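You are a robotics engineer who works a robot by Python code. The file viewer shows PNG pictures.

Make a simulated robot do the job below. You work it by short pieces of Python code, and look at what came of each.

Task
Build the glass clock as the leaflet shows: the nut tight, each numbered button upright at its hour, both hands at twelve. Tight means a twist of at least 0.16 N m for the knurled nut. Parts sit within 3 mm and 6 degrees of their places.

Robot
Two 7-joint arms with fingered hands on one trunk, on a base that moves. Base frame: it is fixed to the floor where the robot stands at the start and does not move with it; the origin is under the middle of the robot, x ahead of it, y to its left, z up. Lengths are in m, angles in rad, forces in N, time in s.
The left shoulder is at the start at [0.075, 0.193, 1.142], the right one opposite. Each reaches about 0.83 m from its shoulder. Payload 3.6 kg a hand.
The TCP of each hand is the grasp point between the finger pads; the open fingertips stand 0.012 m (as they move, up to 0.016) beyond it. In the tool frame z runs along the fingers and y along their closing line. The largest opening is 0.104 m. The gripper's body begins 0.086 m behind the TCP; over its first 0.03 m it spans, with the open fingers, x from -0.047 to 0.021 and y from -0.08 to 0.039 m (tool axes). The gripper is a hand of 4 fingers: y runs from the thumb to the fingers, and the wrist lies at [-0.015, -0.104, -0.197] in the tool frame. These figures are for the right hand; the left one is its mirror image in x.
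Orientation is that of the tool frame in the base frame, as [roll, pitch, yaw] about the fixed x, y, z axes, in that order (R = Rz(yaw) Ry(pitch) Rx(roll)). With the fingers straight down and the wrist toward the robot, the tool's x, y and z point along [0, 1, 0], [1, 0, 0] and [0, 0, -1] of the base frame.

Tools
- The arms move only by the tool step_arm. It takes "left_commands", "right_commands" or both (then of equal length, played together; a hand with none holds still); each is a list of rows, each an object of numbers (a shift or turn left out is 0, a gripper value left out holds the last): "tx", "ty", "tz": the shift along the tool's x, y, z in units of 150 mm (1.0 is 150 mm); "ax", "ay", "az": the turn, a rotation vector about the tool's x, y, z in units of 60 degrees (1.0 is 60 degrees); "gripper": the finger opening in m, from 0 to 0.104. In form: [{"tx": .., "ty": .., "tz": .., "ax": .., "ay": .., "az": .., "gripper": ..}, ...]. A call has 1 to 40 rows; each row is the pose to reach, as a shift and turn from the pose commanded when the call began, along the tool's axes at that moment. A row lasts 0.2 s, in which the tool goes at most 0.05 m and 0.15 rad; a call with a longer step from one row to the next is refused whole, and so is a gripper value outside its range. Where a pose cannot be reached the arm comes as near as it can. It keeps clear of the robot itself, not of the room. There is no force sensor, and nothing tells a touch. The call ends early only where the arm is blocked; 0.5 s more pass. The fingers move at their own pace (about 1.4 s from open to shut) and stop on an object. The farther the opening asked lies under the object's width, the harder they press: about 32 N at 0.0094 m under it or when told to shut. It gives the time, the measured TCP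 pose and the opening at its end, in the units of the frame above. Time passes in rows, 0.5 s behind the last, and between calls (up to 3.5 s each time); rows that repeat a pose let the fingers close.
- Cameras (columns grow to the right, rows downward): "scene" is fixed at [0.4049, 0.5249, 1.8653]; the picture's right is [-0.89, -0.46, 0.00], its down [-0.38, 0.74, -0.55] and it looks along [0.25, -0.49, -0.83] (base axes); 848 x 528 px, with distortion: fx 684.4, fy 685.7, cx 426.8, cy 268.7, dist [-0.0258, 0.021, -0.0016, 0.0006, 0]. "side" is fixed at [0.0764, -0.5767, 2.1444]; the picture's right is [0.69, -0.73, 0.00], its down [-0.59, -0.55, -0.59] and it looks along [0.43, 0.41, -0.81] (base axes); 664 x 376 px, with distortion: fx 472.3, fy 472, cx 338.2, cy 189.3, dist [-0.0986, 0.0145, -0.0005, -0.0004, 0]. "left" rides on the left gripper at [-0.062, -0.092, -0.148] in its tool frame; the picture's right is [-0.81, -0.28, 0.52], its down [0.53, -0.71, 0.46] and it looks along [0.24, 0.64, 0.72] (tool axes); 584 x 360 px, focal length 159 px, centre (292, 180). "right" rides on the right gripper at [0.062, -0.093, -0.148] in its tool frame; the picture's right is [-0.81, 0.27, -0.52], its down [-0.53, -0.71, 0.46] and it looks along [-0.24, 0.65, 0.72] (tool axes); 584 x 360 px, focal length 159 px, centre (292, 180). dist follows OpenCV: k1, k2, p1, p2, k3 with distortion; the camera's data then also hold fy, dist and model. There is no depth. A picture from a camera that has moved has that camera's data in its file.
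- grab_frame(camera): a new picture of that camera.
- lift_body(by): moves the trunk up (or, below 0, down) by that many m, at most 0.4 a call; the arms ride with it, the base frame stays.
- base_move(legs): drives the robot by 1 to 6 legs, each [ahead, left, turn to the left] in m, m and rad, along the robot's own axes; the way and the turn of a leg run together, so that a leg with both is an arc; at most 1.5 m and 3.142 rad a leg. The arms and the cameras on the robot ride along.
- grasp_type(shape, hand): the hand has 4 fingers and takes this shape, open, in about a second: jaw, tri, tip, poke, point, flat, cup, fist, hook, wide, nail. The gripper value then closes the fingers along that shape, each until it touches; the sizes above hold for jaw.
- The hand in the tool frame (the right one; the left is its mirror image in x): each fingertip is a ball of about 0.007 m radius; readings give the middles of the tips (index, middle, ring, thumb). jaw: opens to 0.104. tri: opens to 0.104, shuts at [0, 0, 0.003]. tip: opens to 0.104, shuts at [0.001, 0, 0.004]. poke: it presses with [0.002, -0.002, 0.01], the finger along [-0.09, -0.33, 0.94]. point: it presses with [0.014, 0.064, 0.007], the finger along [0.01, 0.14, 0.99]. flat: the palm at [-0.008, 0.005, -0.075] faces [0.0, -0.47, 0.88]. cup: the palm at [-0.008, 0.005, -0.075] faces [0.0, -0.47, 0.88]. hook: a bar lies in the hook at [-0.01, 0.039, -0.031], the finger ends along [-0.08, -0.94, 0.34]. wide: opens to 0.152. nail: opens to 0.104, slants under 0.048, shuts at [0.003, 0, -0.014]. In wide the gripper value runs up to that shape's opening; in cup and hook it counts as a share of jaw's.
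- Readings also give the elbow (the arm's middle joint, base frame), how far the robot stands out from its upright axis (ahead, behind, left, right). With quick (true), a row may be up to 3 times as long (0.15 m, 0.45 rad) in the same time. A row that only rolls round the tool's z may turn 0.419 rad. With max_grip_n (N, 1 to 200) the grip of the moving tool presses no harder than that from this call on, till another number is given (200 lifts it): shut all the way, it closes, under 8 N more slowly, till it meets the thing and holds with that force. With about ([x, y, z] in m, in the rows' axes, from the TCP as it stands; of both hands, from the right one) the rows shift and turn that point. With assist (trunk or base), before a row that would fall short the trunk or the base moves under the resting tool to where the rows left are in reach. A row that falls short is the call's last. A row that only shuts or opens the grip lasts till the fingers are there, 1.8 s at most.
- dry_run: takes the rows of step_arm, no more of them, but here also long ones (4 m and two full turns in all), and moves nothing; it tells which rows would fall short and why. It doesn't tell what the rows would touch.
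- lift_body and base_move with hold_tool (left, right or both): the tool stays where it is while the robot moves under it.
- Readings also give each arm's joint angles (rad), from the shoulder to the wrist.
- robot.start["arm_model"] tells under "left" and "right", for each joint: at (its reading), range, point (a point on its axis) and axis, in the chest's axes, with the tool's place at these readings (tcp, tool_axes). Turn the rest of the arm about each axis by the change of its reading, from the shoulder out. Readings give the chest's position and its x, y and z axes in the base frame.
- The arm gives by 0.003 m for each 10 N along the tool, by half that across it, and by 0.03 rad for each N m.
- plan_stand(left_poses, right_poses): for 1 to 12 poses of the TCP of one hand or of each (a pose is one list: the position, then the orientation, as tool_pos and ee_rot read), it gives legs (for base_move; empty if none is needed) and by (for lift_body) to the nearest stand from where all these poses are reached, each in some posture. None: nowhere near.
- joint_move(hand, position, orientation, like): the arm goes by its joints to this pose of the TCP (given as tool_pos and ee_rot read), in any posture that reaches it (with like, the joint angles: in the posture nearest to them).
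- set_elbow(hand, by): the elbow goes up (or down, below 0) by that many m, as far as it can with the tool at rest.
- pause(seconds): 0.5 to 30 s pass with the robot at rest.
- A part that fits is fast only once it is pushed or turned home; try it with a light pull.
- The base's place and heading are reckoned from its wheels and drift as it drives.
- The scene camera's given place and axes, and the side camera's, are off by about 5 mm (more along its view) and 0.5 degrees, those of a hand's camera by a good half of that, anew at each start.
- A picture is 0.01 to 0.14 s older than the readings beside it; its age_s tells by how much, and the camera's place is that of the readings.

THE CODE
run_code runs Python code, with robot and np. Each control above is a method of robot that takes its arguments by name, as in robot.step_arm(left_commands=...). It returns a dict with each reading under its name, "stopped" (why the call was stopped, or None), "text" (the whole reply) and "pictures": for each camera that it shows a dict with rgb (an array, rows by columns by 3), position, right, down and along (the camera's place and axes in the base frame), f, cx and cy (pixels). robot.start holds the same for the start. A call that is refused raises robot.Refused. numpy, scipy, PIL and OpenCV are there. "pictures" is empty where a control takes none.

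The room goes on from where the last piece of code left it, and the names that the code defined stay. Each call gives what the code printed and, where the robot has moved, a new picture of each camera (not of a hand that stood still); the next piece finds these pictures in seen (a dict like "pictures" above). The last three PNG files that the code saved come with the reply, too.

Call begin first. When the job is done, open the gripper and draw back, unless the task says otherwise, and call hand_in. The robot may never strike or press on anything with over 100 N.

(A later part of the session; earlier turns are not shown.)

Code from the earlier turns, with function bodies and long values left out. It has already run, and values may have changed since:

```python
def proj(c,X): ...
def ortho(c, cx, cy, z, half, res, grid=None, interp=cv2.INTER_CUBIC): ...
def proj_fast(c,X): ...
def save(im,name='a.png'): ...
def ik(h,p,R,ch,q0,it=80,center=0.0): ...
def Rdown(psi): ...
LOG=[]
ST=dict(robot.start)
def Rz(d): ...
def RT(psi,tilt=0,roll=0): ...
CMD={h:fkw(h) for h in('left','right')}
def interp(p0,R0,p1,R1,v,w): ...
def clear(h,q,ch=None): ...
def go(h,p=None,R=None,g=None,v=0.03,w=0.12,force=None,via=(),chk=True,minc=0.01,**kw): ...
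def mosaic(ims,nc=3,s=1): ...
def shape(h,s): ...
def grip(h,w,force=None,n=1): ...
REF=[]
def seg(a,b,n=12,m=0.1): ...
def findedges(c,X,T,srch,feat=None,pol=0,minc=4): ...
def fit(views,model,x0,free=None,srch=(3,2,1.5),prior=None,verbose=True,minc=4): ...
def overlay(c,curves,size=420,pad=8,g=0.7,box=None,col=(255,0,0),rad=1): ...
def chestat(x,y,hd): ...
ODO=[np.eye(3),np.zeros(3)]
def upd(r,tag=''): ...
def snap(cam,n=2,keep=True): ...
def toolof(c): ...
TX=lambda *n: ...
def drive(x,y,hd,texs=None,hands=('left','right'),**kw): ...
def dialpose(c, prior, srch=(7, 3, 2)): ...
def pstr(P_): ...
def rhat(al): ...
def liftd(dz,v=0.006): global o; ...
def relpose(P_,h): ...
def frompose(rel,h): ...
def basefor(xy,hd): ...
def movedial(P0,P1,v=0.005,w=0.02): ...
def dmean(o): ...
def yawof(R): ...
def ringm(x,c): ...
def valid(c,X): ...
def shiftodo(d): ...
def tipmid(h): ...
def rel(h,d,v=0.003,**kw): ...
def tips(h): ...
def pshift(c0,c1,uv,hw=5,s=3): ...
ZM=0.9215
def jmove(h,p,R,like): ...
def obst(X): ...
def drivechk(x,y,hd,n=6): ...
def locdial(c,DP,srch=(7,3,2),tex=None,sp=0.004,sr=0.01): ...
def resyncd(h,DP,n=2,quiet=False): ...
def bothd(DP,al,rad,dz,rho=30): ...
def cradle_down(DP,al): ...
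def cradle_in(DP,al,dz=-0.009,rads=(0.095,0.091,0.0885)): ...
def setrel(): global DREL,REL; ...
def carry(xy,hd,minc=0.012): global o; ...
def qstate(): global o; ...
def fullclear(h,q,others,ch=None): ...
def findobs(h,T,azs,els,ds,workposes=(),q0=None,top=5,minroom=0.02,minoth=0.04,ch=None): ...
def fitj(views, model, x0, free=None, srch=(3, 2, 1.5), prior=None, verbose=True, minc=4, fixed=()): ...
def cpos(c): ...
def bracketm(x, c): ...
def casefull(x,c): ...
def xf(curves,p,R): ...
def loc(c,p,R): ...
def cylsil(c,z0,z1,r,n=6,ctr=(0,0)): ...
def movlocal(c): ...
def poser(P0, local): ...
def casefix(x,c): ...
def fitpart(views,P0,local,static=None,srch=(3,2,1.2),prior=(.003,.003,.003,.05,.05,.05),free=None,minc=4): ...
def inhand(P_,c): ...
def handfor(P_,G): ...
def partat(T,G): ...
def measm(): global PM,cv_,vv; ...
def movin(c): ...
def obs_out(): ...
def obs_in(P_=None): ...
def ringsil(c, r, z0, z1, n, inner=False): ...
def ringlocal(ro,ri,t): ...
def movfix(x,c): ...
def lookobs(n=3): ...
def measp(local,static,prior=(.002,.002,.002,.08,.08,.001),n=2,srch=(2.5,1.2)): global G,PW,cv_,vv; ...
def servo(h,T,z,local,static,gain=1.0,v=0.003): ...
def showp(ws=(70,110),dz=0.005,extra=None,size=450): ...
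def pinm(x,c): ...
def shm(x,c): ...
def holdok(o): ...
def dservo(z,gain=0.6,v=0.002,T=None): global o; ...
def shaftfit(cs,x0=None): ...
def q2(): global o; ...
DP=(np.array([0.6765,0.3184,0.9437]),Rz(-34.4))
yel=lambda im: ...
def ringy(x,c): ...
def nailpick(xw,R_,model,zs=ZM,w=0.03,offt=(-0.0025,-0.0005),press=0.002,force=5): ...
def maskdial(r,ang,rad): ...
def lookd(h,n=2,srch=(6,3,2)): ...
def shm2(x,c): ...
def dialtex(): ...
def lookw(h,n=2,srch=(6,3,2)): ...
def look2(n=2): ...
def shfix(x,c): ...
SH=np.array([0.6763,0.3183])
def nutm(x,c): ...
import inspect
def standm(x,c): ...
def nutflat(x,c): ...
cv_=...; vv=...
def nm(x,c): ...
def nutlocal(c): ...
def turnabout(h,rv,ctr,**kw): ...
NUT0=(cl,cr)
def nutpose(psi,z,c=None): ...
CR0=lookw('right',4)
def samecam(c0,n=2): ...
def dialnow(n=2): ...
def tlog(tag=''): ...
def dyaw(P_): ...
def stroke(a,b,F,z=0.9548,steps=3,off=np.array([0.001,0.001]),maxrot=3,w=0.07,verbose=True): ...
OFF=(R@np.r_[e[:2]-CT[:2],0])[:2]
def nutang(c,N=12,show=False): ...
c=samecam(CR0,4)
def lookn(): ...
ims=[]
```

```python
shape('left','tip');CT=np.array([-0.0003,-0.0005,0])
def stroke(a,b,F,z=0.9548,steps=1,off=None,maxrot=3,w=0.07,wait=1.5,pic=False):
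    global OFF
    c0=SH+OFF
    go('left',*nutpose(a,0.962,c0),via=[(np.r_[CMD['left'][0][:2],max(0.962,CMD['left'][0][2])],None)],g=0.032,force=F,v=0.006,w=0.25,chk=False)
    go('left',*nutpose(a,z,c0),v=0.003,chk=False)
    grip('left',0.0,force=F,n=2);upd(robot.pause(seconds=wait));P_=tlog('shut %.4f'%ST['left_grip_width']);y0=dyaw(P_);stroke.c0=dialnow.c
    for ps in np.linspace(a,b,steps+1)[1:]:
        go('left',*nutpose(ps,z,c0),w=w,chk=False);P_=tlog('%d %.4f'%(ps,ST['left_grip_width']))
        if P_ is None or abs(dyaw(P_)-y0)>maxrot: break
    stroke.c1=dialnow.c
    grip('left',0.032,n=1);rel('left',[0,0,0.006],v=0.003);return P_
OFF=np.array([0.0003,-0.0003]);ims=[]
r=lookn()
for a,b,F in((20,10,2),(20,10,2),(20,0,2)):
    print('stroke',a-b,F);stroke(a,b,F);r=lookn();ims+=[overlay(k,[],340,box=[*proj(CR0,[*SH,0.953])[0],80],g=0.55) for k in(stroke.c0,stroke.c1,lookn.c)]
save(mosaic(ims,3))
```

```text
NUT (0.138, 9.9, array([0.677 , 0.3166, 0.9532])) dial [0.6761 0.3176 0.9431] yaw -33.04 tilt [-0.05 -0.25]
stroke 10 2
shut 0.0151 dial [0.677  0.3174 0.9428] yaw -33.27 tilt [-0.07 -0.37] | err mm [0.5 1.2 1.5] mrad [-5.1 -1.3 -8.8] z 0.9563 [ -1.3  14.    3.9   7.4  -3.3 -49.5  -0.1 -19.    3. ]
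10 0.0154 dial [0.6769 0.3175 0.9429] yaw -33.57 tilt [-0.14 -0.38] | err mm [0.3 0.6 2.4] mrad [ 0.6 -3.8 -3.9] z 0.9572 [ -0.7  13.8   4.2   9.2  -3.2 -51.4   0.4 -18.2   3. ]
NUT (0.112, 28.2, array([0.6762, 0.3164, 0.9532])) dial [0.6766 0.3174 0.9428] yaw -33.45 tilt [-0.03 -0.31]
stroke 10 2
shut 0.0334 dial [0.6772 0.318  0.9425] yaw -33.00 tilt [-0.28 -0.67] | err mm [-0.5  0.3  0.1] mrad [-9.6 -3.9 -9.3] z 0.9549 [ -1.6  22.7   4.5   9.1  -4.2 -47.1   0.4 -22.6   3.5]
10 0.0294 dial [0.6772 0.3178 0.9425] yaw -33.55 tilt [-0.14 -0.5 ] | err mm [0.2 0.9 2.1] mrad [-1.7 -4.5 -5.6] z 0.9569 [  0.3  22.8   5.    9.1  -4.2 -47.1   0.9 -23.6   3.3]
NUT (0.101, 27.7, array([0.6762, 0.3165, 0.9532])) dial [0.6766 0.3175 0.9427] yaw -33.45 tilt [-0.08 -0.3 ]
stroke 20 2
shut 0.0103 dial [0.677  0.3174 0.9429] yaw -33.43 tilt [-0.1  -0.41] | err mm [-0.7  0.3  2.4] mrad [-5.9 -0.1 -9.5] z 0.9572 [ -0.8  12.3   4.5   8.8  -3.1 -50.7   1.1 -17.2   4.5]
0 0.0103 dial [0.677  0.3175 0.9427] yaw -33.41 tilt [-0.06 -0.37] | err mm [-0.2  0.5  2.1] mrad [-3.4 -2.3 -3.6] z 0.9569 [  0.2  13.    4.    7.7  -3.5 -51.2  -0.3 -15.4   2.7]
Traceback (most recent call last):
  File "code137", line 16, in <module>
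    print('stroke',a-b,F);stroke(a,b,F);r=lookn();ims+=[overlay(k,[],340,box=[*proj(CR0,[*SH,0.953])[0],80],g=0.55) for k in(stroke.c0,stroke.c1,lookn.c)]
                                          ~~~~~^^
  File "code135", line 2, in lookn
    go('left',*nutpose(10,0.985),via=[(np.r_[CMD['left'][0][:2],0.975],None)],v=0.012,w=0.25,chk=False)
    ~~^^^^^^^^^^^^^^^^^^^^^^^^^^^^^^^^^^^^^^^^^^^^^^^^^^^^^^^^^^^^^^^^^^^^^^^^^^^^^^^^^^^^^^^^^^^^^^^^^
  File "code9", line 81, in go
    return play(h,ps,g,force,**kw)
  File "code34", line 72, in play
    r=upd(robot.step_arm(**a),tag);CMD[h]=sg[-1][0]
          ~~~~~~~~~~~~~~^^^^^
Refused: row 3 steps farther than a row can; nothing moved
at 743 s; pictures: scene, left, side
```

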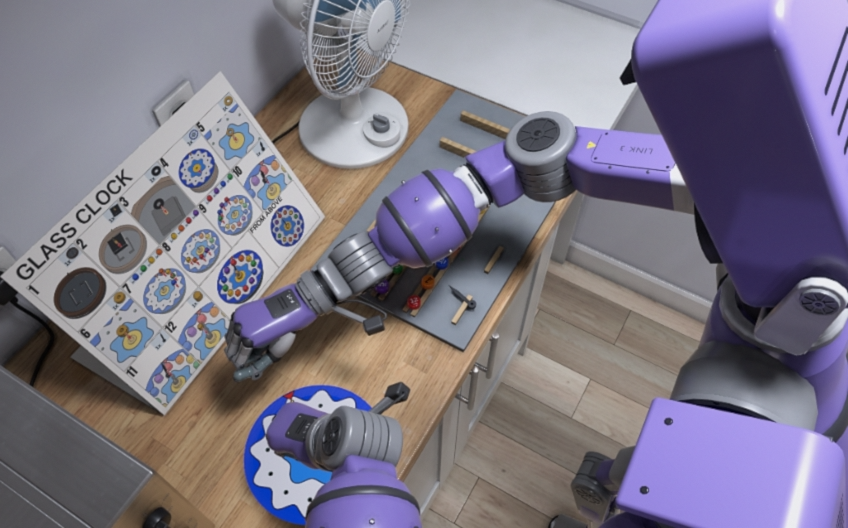

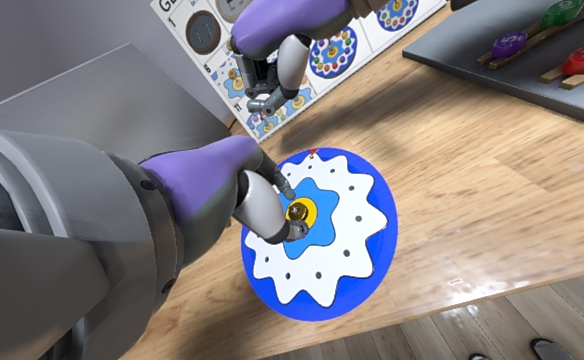

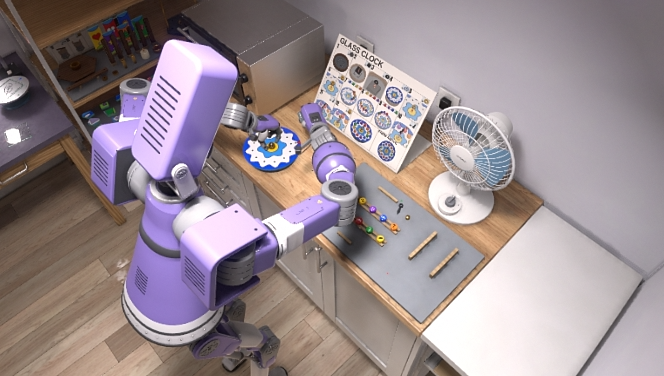

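```python
def lookn():
    go('left',*nutpose(10,0.985),via=[(np.r_[CMD['left'][0][:2],0.975],None)],v=0.012,w=0.14,chk=False)
    c=samecam(CR0,4);r=nutang(c);P_=dialpose(c,DP);print('NUT',r,'dial',pstr(P_));lookn.c=c;return r
exec(inspect.getsource(stroke).replace('w=0.25','w=0.14'))
lookn()
shape('left','nail')
CT=np.array([-0.002,0.0,0])
go('left',*nutpose(25,0.965),g=0.034,force=5,chk=False,v=0.01)
go('left',*nutpose(25,0.9425),v=0.005,chk=False)
cl=lookw('left',2);p,R=toolof(cl);e=R.T@(np.r_[SH,0.953]-p);print(p,e)
OF2=(R@np.r_[e[:2]-CT[:2],0])[:2];print(OF2)
go('left',*nutpose(25,0.9362,SH+0.7*OF2),v=0.002,chk=False);tlog('down')
grip('left',0.0,force=5,n=3);upd(robot.pause(seconds=1.5));tlog('closed');print(ST['left_grip_width'])
B_=[*proj(CR0,[*SH,0.955])[0],80]
ims=[overlay(dialnow.c,[],450,box=B_,g=0.5)]
for k in range(2):
    rel('left',[0,0,0.003],v=0.001);tlog('up');print(ST['left_grip_width']);ims.append(overlay(dialnow.c,[],450,box=B_,g=0.5))
save(mosaic(ims,3))
```

```text
NUT (0.141, 17.3, array([0.6765, 0.3163, 0.9534])) dial [0.6766 0.3174 0.9428] yaw -33.26 tilt [-0.08 -0.34]
[0.675  0.3205 0.9433] [-0.0025  0.0002 -0.0097]
[ 0.0004 -0.0004]
down dial [0.6769 0.3177 0.9427] yaw -33.43 tilt [-0.04 -0.51] | err mm [-0.7  0.9  1.9] mrad [-3.4 -0.4 -2.8] z 0.9381 [ -1.6  25.5 -14.2   8.6  -4.3 -47.1  -2.3 -24.6 -15.5]
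closed dial [0.677  0.3179 0.9427] yaw -33.66 tilt [-0.23 -0.57] | err mm [-0.9  0.9  1.1] mrad [-4.   1.2 -2.8] z 0.9373 [ -3.2  15.2 -14.6   8.4  -3.6 -57.   -2.  -15.1 -15. ]
0.0161
up dial [0.6771 0.318  0.9426] yaw -33.69 tilt [-0.15 -0.44] | err mm [-0.9  1.3  0.8] mrad [-3.3  0.2 -2.8] z 0.94 [ -3.3  15.1 -14.2   8.4  -3.6 -57.   -1.8 -13.7 -14.6]
0.0151
up dial [0.677  0.3179 0.9425] yaw -33.68 tilt [-0.32 -0.53] | err mm [-0.9  0.8  0.1] mrad [-3.6  0.5 -2.7] z 0.9423 [ -3.3  15.1 -14.2   8.4  -3.6 -57.   -1.8 -13.7 -14.6]
0.0149
at 755 s; pictures: scene, left, side, a.png
```

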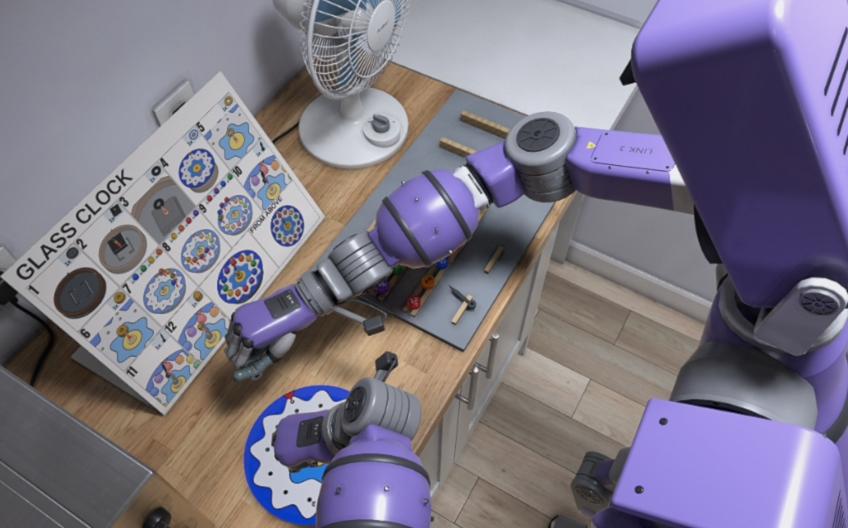

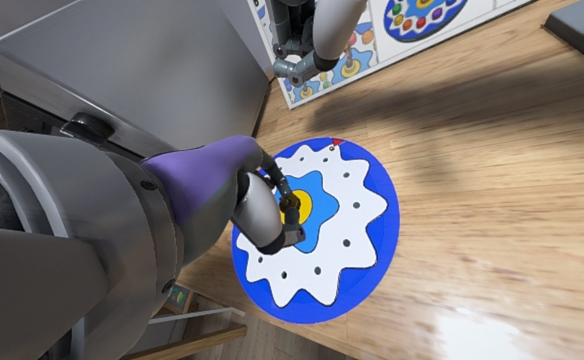

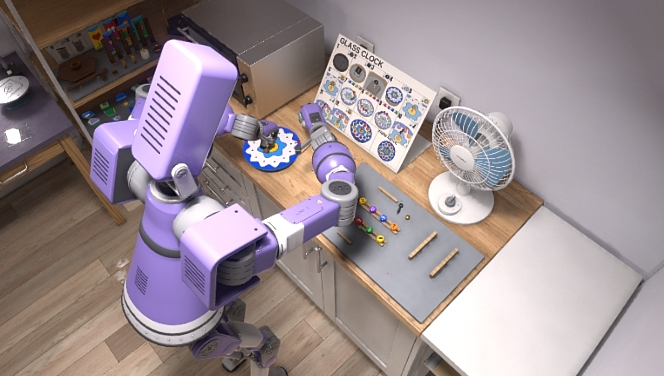

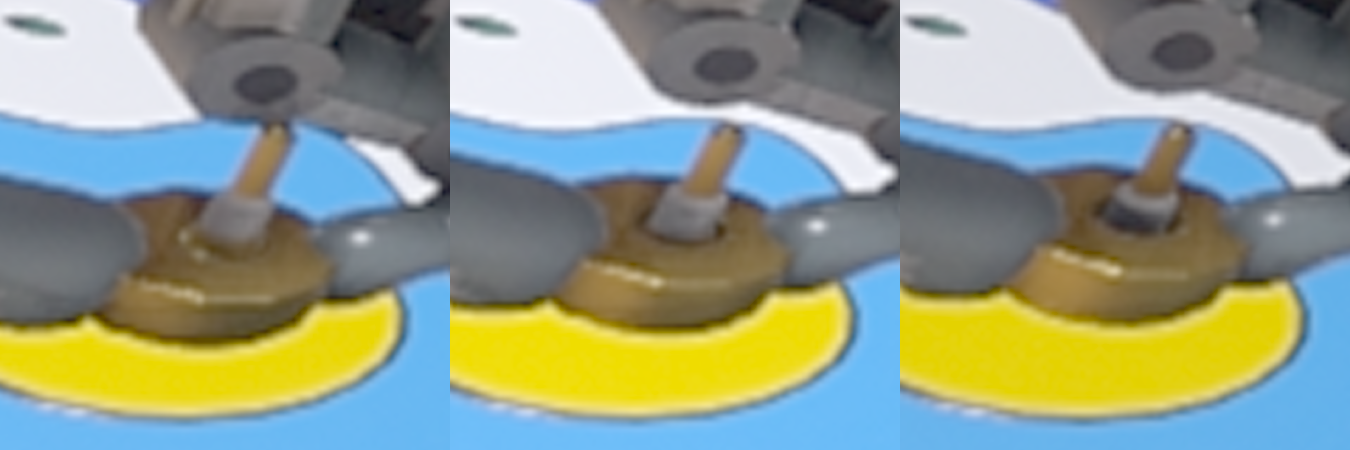

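```python
rel('left',[0,0,0.004],v=0.001);tlog('up');print(ST['left_grip_width'])
cl,cr=look2(4)
save(mosaic([overlay(c,[],600,box=[*proj(c,[*SH,0.955])[0],w_],g=0.5) for c,w_ in((cl,50),(cr,80))],2))
```

```text
up dial [0.6771 0.3181 0.9426] yaw -33.69 tilt [-0.2  -0.62] | err mm [-0.3  0.3 -0.5] mrad [-4.1  0.2 -2.9] z 0.9457 [ -4.4  13.8 -13.3   8.4  -3.6 -57.   -3.3 -13.1 -16.5]
0.0141
at 756 s; pictures: scene, left, side, a.png
```

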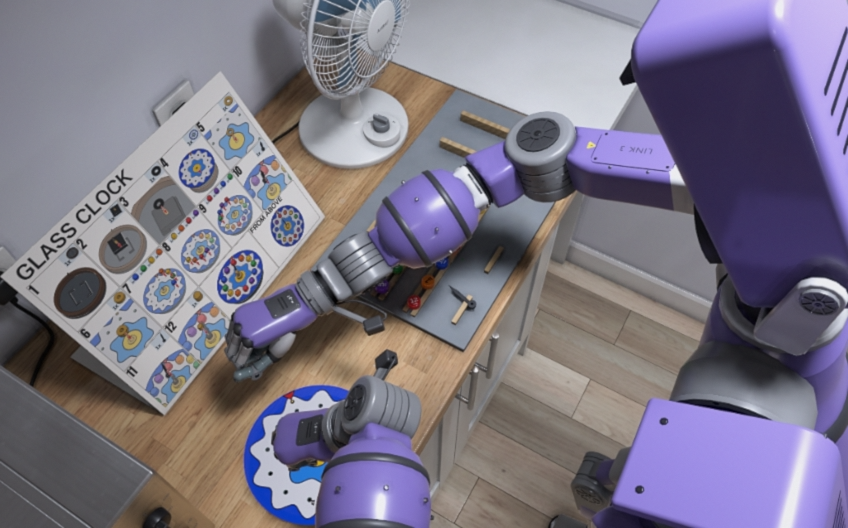

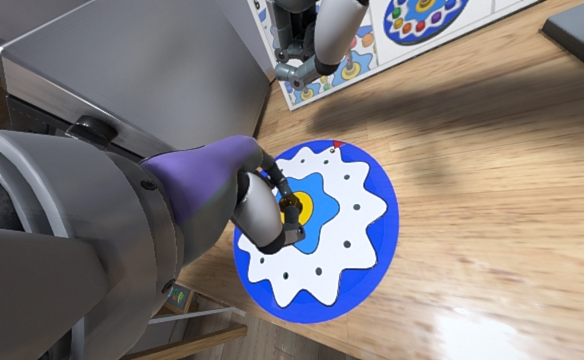

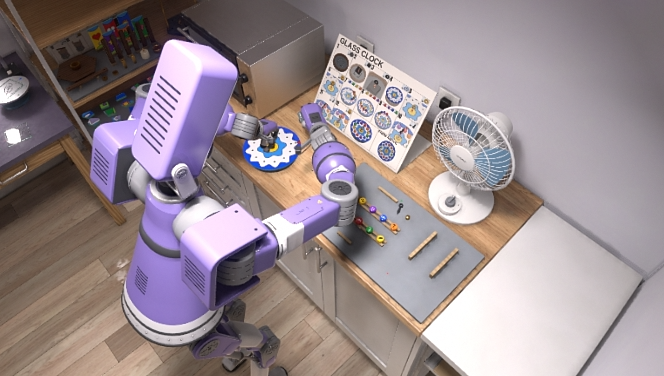

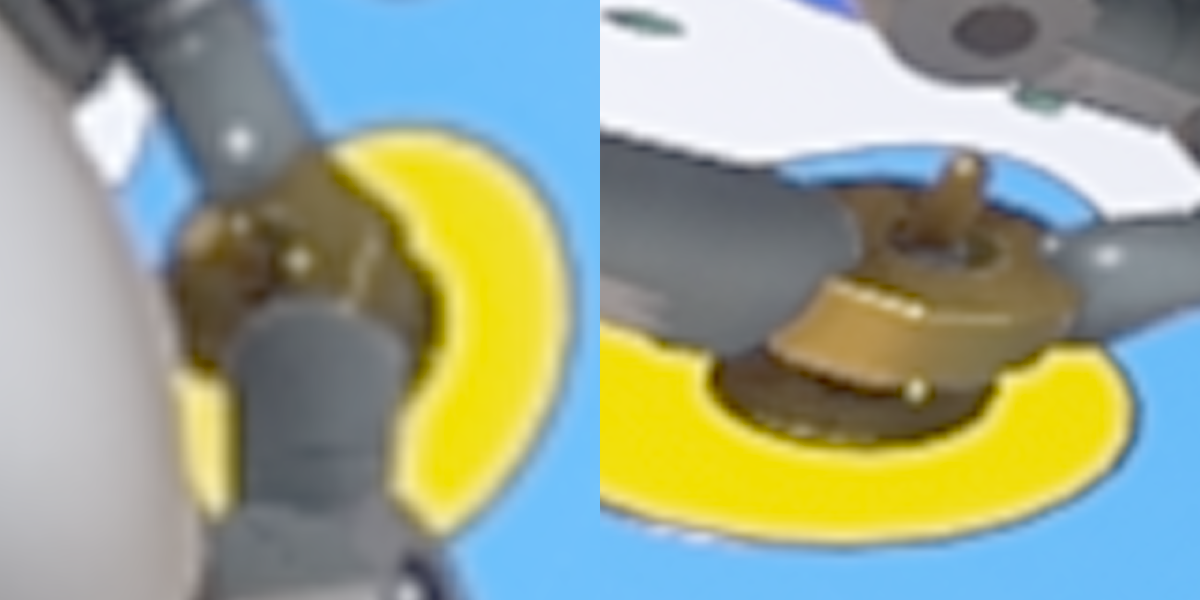

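```python
G=(np.array([-0.0015,0.0,-0.0155]),Rdown(0).T)
measp(nutlocal,None,prior=(.002,.002,.002,.1,.1,.001),srch=(3,2,1.2));print(G[0])
rel('left',[0,0,0.003],v=0.001);measp(nutlocal,None);print(G[0],tips('left'))
ims=[overlay(vv[1],cv_[1],340,box=B_,g=0.5)]
z0=CMD['left'][0][2];c0=SH+0.7*OF2
for k,ps in enumerate(np.linspace(25,-47,7)[1:]):
    go('left',*nutpose(ps,z0-0.002*(k+1),c0),w=0.04,v=0.001,chk=False);tlog(int(ps));ims.append(overlay(dialnow.c,[],340,box=B_,g=0.5))
save(mosaic(ims,4))
```

```text
part [0.6771 0.318  0.9621] yaw 24.84 tilt [ 1.2  -1.28] sd [ 0.17  0.37  0.34 17.52 23.57  1.  ] res 0.27
[-0.0027  0.0006 -0.0165]
part [0.6772 0.3177 0.9658] yaw 24.87 tilt [ 1.21 -4.  ] sd [ 0.16  0.35  0.33 18.56 23.16  1.  ] res 0.23
[-0.0032  0.0005 -0.0169] [ -4.4  13.8 -13.3  -3.3 -13.1 -16.5]
13 dial [0.6772 0.3177 0.9422] yaw -33.66 tilt [-0.58 -0.16] | err mm [-0.2  1.7 -0.3] mrad [ 0.9  2.9 -1.6] z 0.9469 [ -4.4  13.8 -13.3   8.4  -3.6 -57.   -3.3 -13.1 -16.5]
1 dial [0.677  0.3179 0.9424] yaw -33.70 tilt [-0.51 -0.17] | err mm [-0.2  0.7  1.2] mrad [3.1 0.3 6.4] z 0.9464 [ -2.3  14.1 -14.4   8.4  -3.6 -57.   -4.5 -13.2 -15.1]
-11 dial [0.677  0.3177 0.9426] yaw -33.66 tilt [-0.35 -0.44] | err mm [-0.   1.   0.1] mrad [-0.1 -2.3 -4.6] z 0.9433 [ -2.3  14.1 -14.4   8.4  -3.6 -57.   -3.  -12.9 -14.9]
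-23 dial [0.677  0.3176 0.943 ] yaw -33.64 tilt [-0.15 -0.48] | err mm [0.3 1.4 0.2] mrad [-0.2 -3.3 -0.6] z 0.9414 [ -2.3  14.1 -14.4   8.4  -3.6 -57.   -3.7 -12.4 -16.1]
-35 dial [0.6766 0.3175 0.9429] yaw -33.52 tilt [-0.08 -0.3 ] | err mm [-0.2  2.   0.9] mrad [ 0.2 -1.5 -4.3] z 0.9401 [ -2.3  14.1 -14.4   8.4  -3.6 -57.   -3.7 -12.4 -16.1]
-47 dial [0.6767 0.3174 0.9432] yaw -33.55 tilt [-0.09 -0.3 ] | err mm [-0.2  1.9  0.7] mrad [ 0.2 -2.2 -1. ] z 0.9379 [ -2.7  14.3 -14.8   8.4  -3.6 -57.   -3.7 -12.4 -16.1]
at 767 s; pictures: scene, left, side, a.png
```

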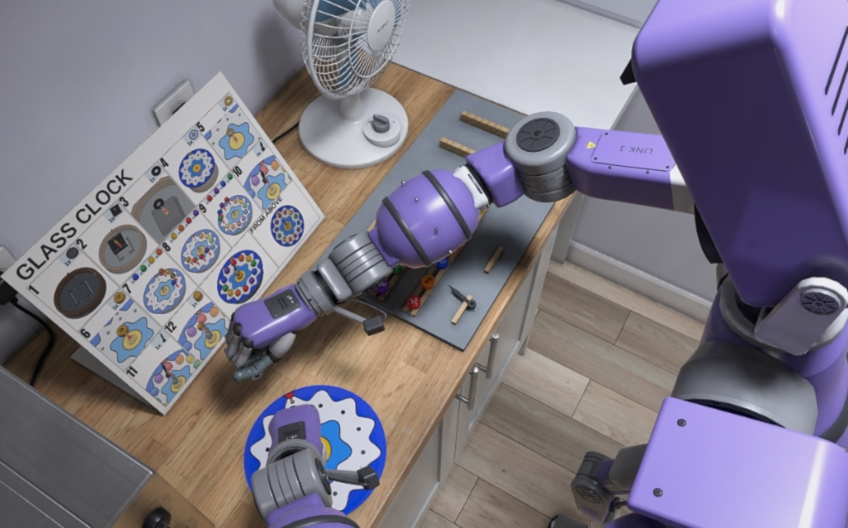

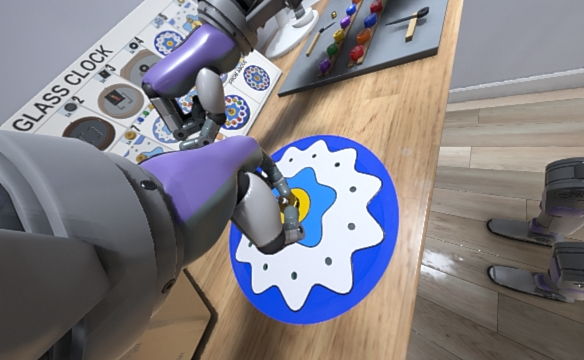

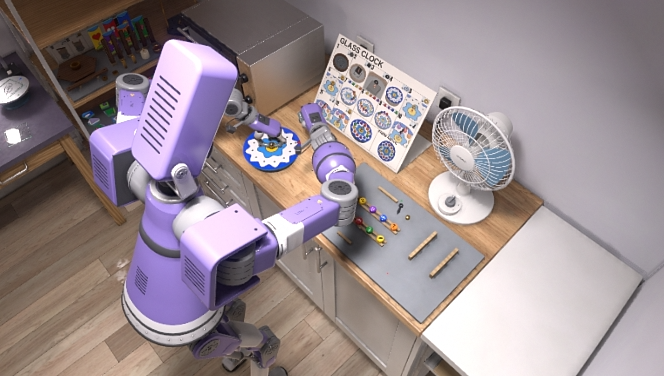

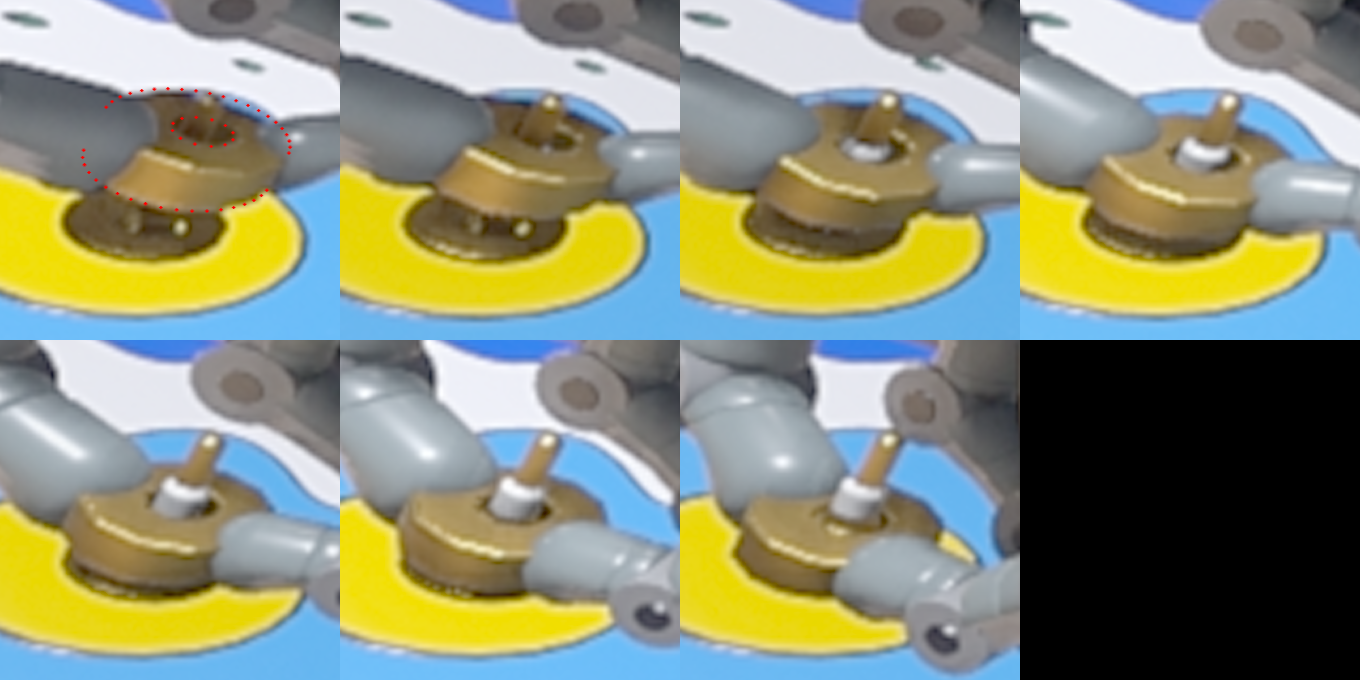

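```python
ims=[]
go('left',*nutpose(-30,CMD['left'][0][2],c0),w=0.05,chk=False)
for dz in(0.005,0.006,0.008,0.016):
    rel('left',[0,0,dz],v=0.002);tlog('up');ims.append(overlay(dialnow.c,[],340,box=[B_[0],B_[1]-10,110],g=0.5))
save(mosaic(ims,4))
ims=[ortho(c,0.805,-0.085,0.93,0.06,0.0003,grid=0.02) for c in (REF[5],REF[6],REF[13],REF[14],REF[15],REF[16])]
save(mosaic(ims,3),'b.png')
```

```text
up dial [0.677  0.3182 0.9428] yaw -33.45 tilt [-0.19 -0.64] | err mm [-0.1  1.4 -0.7] mrad [-2.4 -3.8 -3.1] z 0.9415 [ -2.7  14.3 -14.8   8.4  -3.6 -57.   -2.1 -12.9 -16. ]
up dial [0.6768 0.3179 0.9429] yaw -33.36 tilt [-0.19 -0.52] | err mm [-0.1  1.5  0. ] mrad [-2.  -4.3 -2.9] z 0.9482 [ -2.7  14.3 -14.8   8.4  -3.6 -57.   -2.1 -12.9 -16. ]
up dial [0.6768 0.3175 0.9431] yaw -33.30 tilt [-0.   -0.18] | err mm [-0.1  0.5 -0.9] mrad [-2.1 -4.5 -2.9] z 0.9553 [ -2.7  14.3 -14.8   8.4  -3.6 -57.   -2.1 -12.9 -16. ]
up dial [0.6768 0.3177 0.9431] yaw -33.35 tilt [-0.11 -0.29] | err mm [-0.3  1.5 -0.2] mrad [-2.2 -4.1 -1.9] z 0.972 [ -2.7  14.3 -14.8   8.4  -3.6 -57.   -2.1 -12.9 -16. ]
at 773 s; pictures: scene, left, side, a.png, b.png
```

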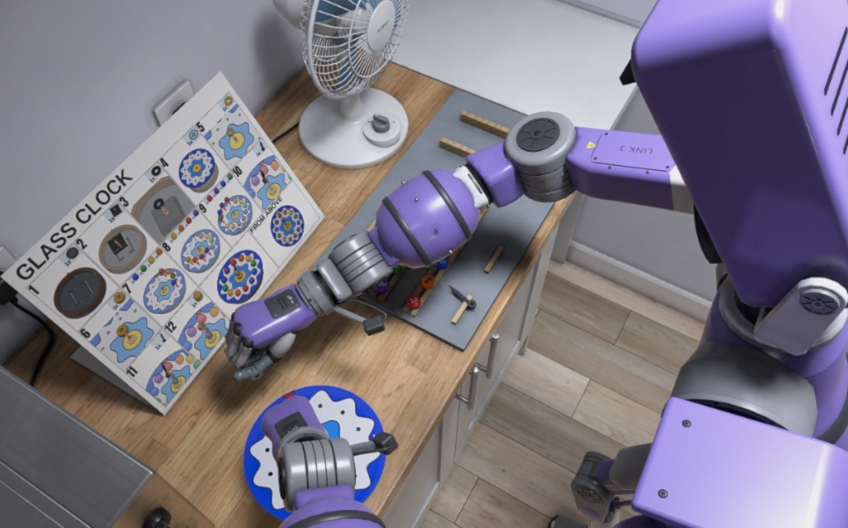

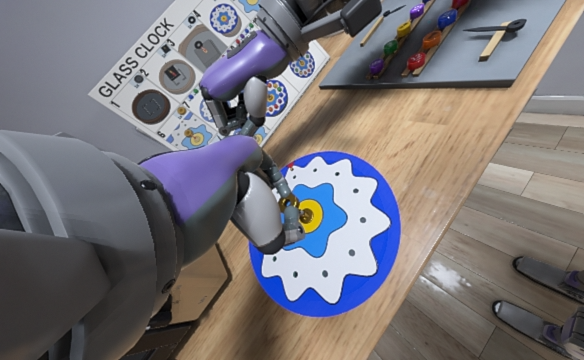

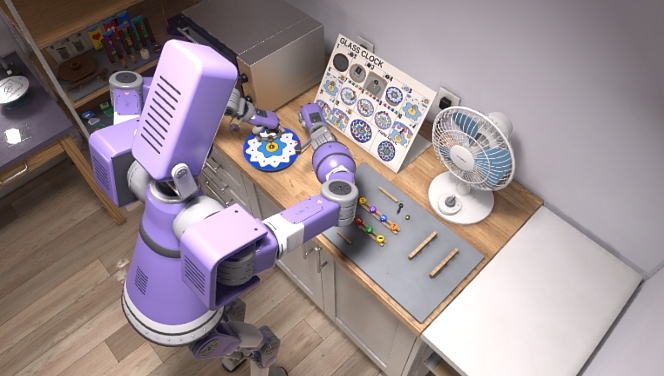

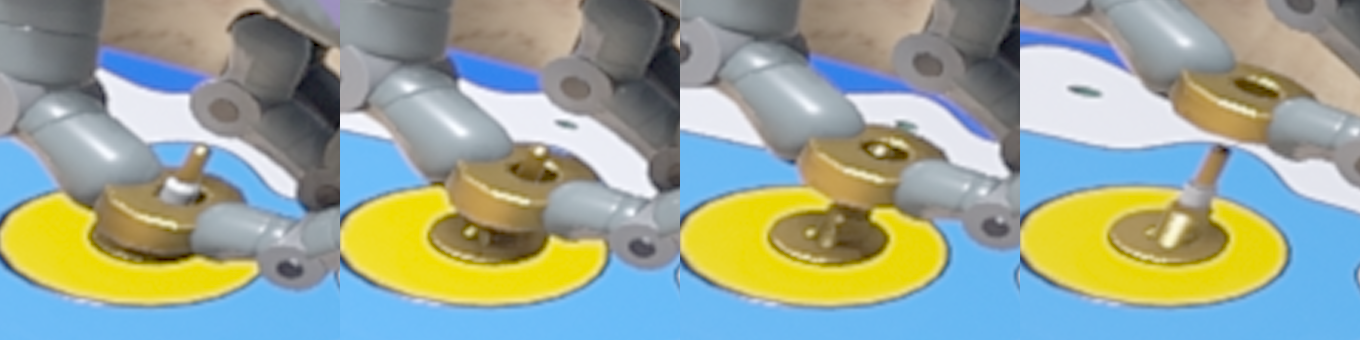

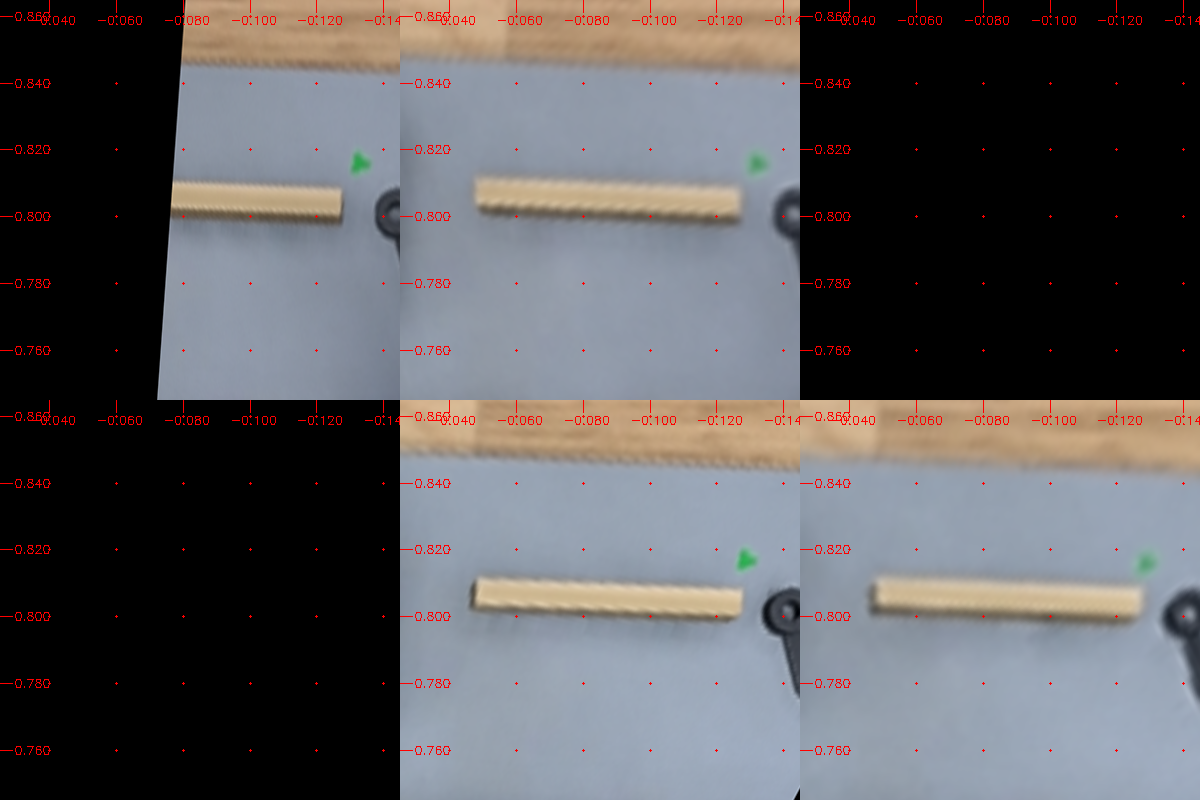

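```python
measp(nutlocal,None,prior=(.002,.002,.002,.1,.1,.001),srch=(3,2,1.2));print(G[0])
STK=np.array([0.8062,-0.0875,0.930])
for b in((0.224,0.092,0),(0.26,-0.03,0),(0.29,-0.08,0),(0.22,-0.08,0)):
    ch=chestat(*b);q=np.array(ST['left_joint angles']);out=[]
    c=(np.array([b[0]+0.45,b[1]+0.15,1.0]),RT(-20))
    for P_ in[(STK+[0,0,0.04],RT(-3)),(STK+[0,0,-0.006],RT(-3)),(STK+[0,0,0.03],RT(-3,0,-58)),(STK+[0,0,0.002],RT(-3,0,-58)),(STK+[0,0,0.04],RT(-3,0,-58)),(np.array([0.70,-0.15,0.98]),RT(-45,0,0)),(np.array([0.63,-0.23,0.96]),RT(-90,0,62)),(np.array([0.63,-0.23,0.932]),RT(-90,0,62))]:
        em=0
        for p,R in interp(*c,*P_,0.04,0.15):
            q,e,m=ik('left',p,R,ch,q,it=30,center=0.05);em=max(em,e)
        c=P_;out.append((round(em*1e3,1),round(float(m),2),clear('left',q,ch)[0]))
    print(b,out)
```

```text
part [0.6772 0.3192 0.9885] yaw -30.09 tilt [-2.44 -2.63] sd [ 0.12  0.17  0.12  9.92 14.66  1.  ] res 0.19
[-0.0019  0.001  -0.0164]
(0.224, 0.092, 0) [(np.float64(0.0), 0.14, (0.037, 'mat/fing')), (np.float64(0.0), 0.09, (-0.009, 'mat/fing')), (np.float64(0.0), 0.57, (-0.009, 'mat/fing')), (np.float64(0.0), 0.54, (-0.035, 'mat/fing')), (np.float64(0.0), 0.57, (0.001, 'mat/fing')), (np.float64(0.0), 0.27, (0.047, 'mat/fing')), (np.float64(0.0), 0.06, (0.014, 'mat/fing')), (np.float64(0.0), 0.07, (-0.014, 'mat/fing'))]
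(0.26, -0.03, 0) [(np.float64(0.0), 0.62, (0.037, 'mat/fing')), (np.float64(0.0), 0.61, (-0.009, 'mat/fing')), (np.float64(0.0), 0.97, (-0.009, 'mat/fing')), (np.float64(0.0), 0.94, (-0.035, 'mat/fing')), (np.float64(0.0), 0.96, (0.001, 'mat/fing')), (np.float64(0.0), 0.69, (0.047, 'mat/fing')), (np.float64(0.0), 0.38, (0.014, 'mat/fing')), (np.float64(0.0), 0.4, (-0.014, 'mat/fing'))]
(0.29, -0.08, 0) [(np.float64(0.0), 0.62, (0.037, 'mat/fing')), (np.float64(0.0), 0.7, (-0.009, 'mat/fing')), (np.float64(0.0), 0.83, (-0.009, 'mat/fing')), (np.float64(0.0), 0.9, (-0.035, 'mat/fing')), (np.float64(0.0), 0.81, (0.001, 'mat/fing')), (np.float64(0.0), 0.5, (0.047, 'mat/fing')), (np.float64(0.0), 0.39, (0.014, 'mat/fing')), (np.float64(0.0), 0.46, (-0.014, 'mat/fing'))]
(0.22, -0.08, 0) [(np.float64(0.0), 0.71, (0.037, 'mat/fing')), (np.float64(0.0), 0.69, (-0.009, 'mat/fing')), (np.float64(0.0), 0.99, (-0.009, 'mat/fing')), (np.float64(0.0), 0.94, (-0.035, 'mat/fing')), (np.float64(0.0), 1.0, (0.001, 'mat/fing')), (np.float64(0.0), 0.77, (0.047, 'mat/fing')), (np.float64(0.0), 0.52, (0.014, 'mat/fing')), (np.float64(0.0), 0.59, (-0.014, 'mat/fing'))]
at 773 s; pictures: none, as the robot has not moved
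```

```python
P_=dialnow(4);print(pstr(P_))
obs_out()
go('left',[0.72,0.17,0.99],RT(-10),v=0.02,minc=-0.01);print(ST['left_grip_width'],tips('left'))
go('right',[0.70,-0.25,1.12],RT(5,15))
print(drivechk(0.25,-0.06,0))
drive(0.25,-0.06,0.0,texs=TX('leaf'));print(ST['left_grip_width'],tips('left'))
T0=handfor((STK+[0,0,0.035],Rz(-3)),(G[0],Rdown(0).T));print(T0[0])
go('left',*T0,via=[(T0[0]+[0,0.02,0.025],T0[1])],v=0.02,minc=-0.01);print(ST['left_grip_width'],tips('left'))
res=findobs('right',STK,[35,50,65,80],[20,30,40],[0.17,0.2,0.24],workposes=[(STK+[0,0,-0.006],RT(-3)),(STK,RT(-3,0,-42))],minoth=0.03)
```

```text
[0.6768 0.3177 0.9431] yaw -33.34 tilt [-0.11 -0.29]
0.0139 [ -2.7  14.3 -14.8  -3.5 -12.7 -15.9]
(0.038, 'mat/fing')
odo fix [[-0.9, -1.0, -0.1], [0.1, 0.1, -0.3]] [-0.23  0.13]
base [ 0.2503 -0.0609  0.0004]
0.0136 [ -2.7  14.3 -14.8  -2.7 -13.3 -15.5]
[ 0.8053 -0.0855  0.9486]
0.0136 [ -2.7  14.3 -14.8  -2.7 -13.3 -15.5]
at 785 s; pictures: scene, right, left, side
```

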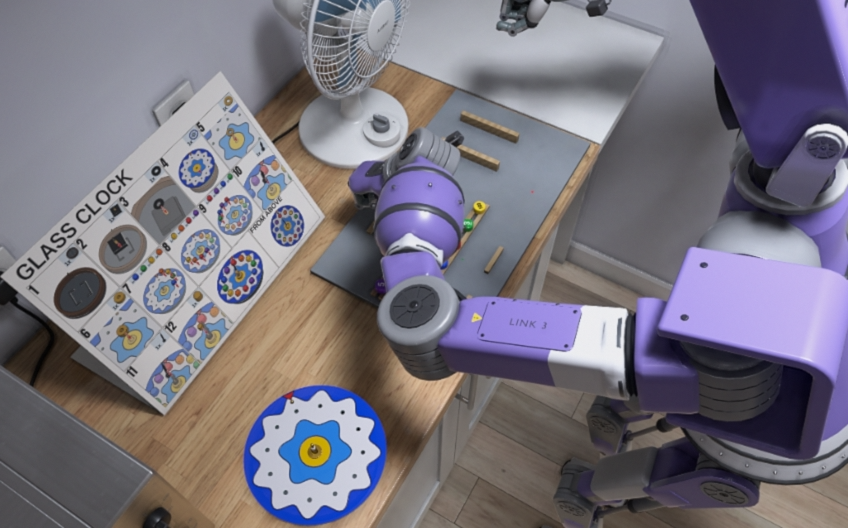

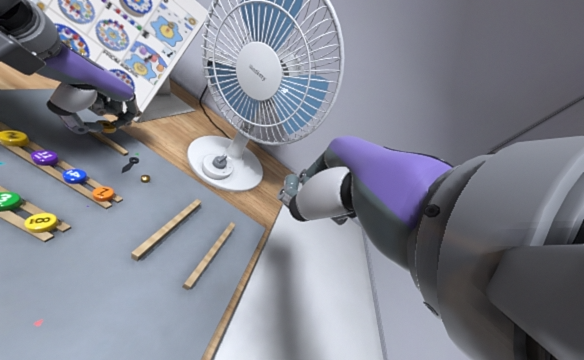

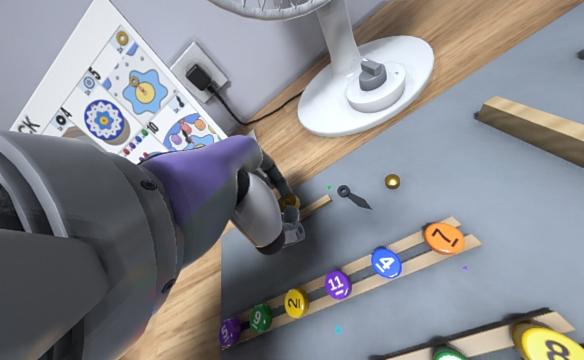

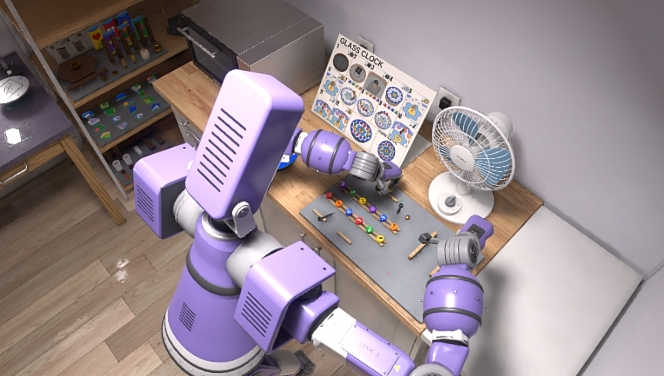

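```python
res=findobs('right',STK,[35,45,55,65,80],[20,30,40],[0.22,0.25,0.28],workposes=[(STK+[0,0,-0.006],RT(-3))],minoth=0.02,minroom=0.015)
def stickm(x,c):
    R_=Rz(np.degrees(x[3]));w=x[4];L_=0.04
    cu=[seg([w,-L_,0],[w,L_,0],20),seg([-w,-L_,0],[-w,L_,0],20),seg([-w,-L_,ZM-x[2]],[-w,L_,ZM-x[2]],20),seg([-w,-L_,0],[w,-L_,0],4),seg([-w,L_,0],[w,L_,0],4)]
    return xf(cu,x[:3],R_)
xs=fit([REF[5],REF[6],REF[15],REF[16],REF[2],REF[3]],stickm,[*STK,-0.045,0.004],srch=(2,1.2,1),prior=[.003,.003,.003,.05,.002])
cl=lookw('left',3);cr=lookw('right',3);print(cl['ok'],cr['ok'])
save(mosaic([overlay(c,stickm(xs,c),400,pad=15) for c in(REF[15],cl,cr)],3))
```

```text
(45, 40, 0.28, (30, 55, 0), array([ 0.8371, -0.2054,  1.101 ])) (array([105., 291.]), 0.017, 'fan', 0.06, 0.2)
(55, 20, 0.28, (40, 55, -20), array([ 0.8405, -0.29  ,  1.0341])) (array([ 82., 154.]), 0.022, 'fan', 0.118, 0.13)
(55, 20, 0.28, (25, 55, 0), array([ 0.8401, -0.2853,  1.0168])) (array([ 96., 183.]), 0.018, 'fan', 0.118, 0.23)
(45, 30, 0.25, (30, 55, 0), array([ 0.8356, -0.2068,  1.046 ])) (array([140., 243.]), 0.018, 'fan', 0.057, 0.19)
(45, 20, 0.22, (30, 55, 0), array([ 0.8426, -0.1999,  0.9962])) (array([165., 206.]), 0.016, 'mat', 0.061, 0.18)
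fit [0.80644, -0.0872, 0.92909, -0.04052, 0.004] sd(mm) [0.07 0.09 0.16 1.69 0.04] res 0.1 n 329
True True
at 785 s; pictures: a.png
```

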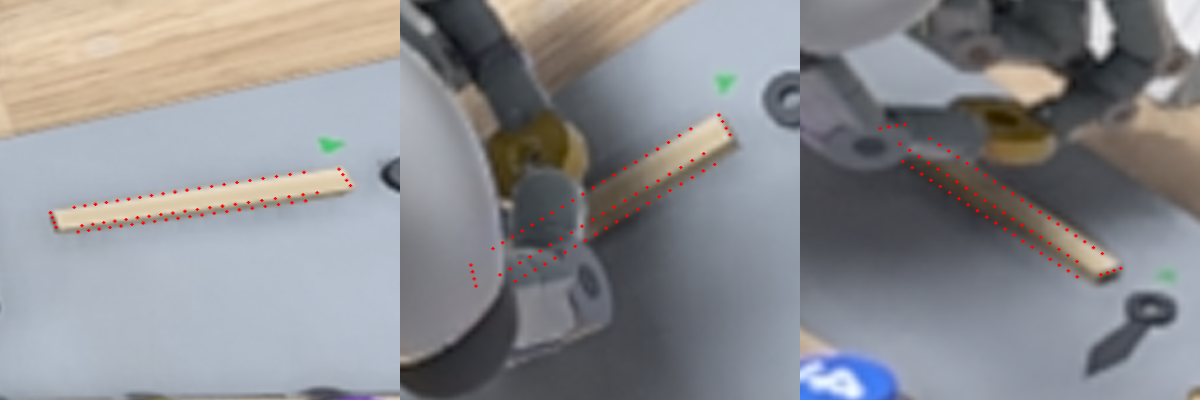

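```python
STK=np.array([0.80644,-0.0872,0.9293])
def toolgo(h,target,gain=0.7,v=0.003,n=2,pt=np.zeros(3)):
    c=lookw(h,n);p,R=toolof(c);e=np.array(target)-(p+R@pt);rel(h,[*(gain*e[:2]),e[2]],v=v);return e
Gn=np.array([-0.002,0.0005,-0.0164])
print(toolgo('left',STK+[0,0,0.014],pt=Gn,gain=0.9,v=0.005))
measp(nutlocal,None,prior=(.001,.001,.001,.08,.08,.001));print(G[0])
print(toolgo('left',STK+[0,0,0.0072],pt=Gn,gain=0.6,v=0.002))
c=lookw('left',2);p,R=toolof(c);print(p+R@Gn)
a=[overlay(k,[],340,box=[*proj(k,STK+[0,0,0.005])[0],60]) for k in(c,snap('right',2))]
grip('left',0.036,n=2)
rel('left',[0,0,0.035],v=0.006)
cl,cr=look2(3);xn=fit([cl,cr],nutflat,STK+[0,0,0.0075])
save(mosaic(a+[overlay(k,nutflat(xn,k),340,pad=20) for k in(cl,cr)],4))
```

```text
[ 0.0015  0.0017 -0.0216]
part [ 0.8072 -0.0879  0.9448] yaw -3.15 tilt [ 0.68 -3.89] sd [ 0.39  0.28  0.53 20.94 26.2   1.  ] res 0.14
[-0.0028  0.0012 -0.0168]
[-0.0001 -0.0001 -0.0079]
[ 0.806  -0.087   0.9374]
fit [0.80631, -0.08758, 0.93965] sd(mm) [0.34 0.32 0.5 ] res 0.26 n 94
at 791 s; pictures: scene, left, side, a.png
```

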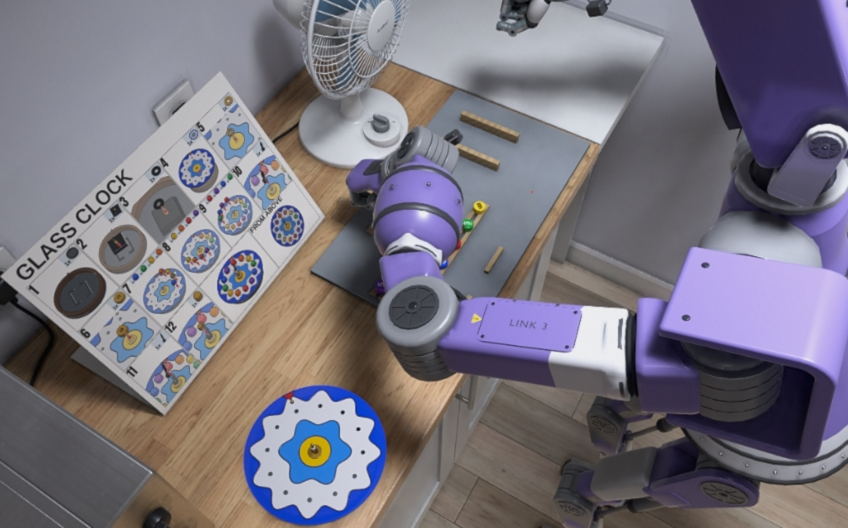

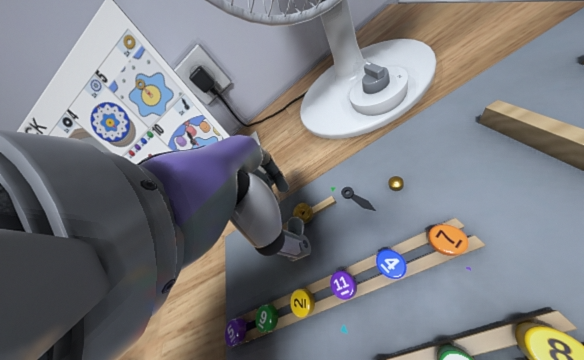

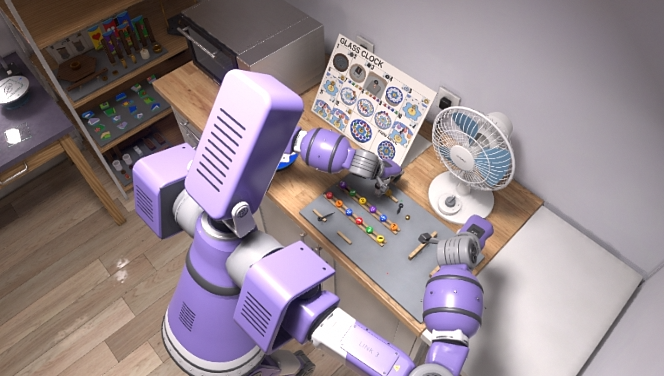

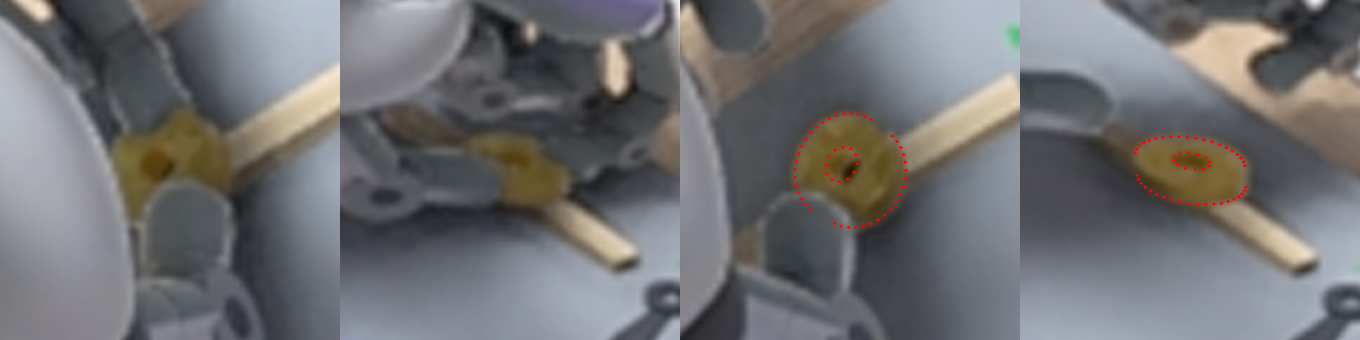

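```python
rel('left',[0,0,0.025],v=0.01)
shape('left','tip')
xn=fit([cl],nutflat,STK+[0,0,0.0076],free=[0,1]);NC=xn-[0,0,0.0037]
R1=RT(-3,0,-42);pn=np.array([-0.0002,-0.0005,0.0033])
go('left',NC+[0,0,0.025]-R1@pn,R1,g=0.036,force=4,v=0.01,minc=-0.02)
c=lookw('left',3);print(c['ok']);xn=fit([c],nutflat,xn,free=[0,1]);NC=xn-[0,0,0.0037]
print(toolgo('left',NC+[0,0,0.008],pt=pn,gain=0.9,v=0.004))
cl,cr=look2(3);xn=fit([cl],nutflat,xn,free=[0,1]);p,R=toolof(cl);print(p+R@pn,tips('left'))
save(mosaic([overlay(k,nutflat(xn,k),500,box=[*proj(k,NC)[0],110]) for k in(cl,cr)],2))
```

```text
fit [0.80751, -0.08671, 0.9369] sd(mm) [0.4 0.4] res 0.55 n 46
True
fit [0.80851, -0.08714, 0.9369] sd(mm) [0.12 0.12] res 0.11 n 39
[ 0.0004  0.0002 -0.0161]
fit [0.8086, -0.08715, 0.9369] sd(mm) [0.23 0.23] res 0.32 n 43
[ 0.8081 -0.0877  0.9419] [  0.1  25.3   4.5  -0.1 -25.4   3.7]
at 796 s; pictures: scene, left, side, a.png
```

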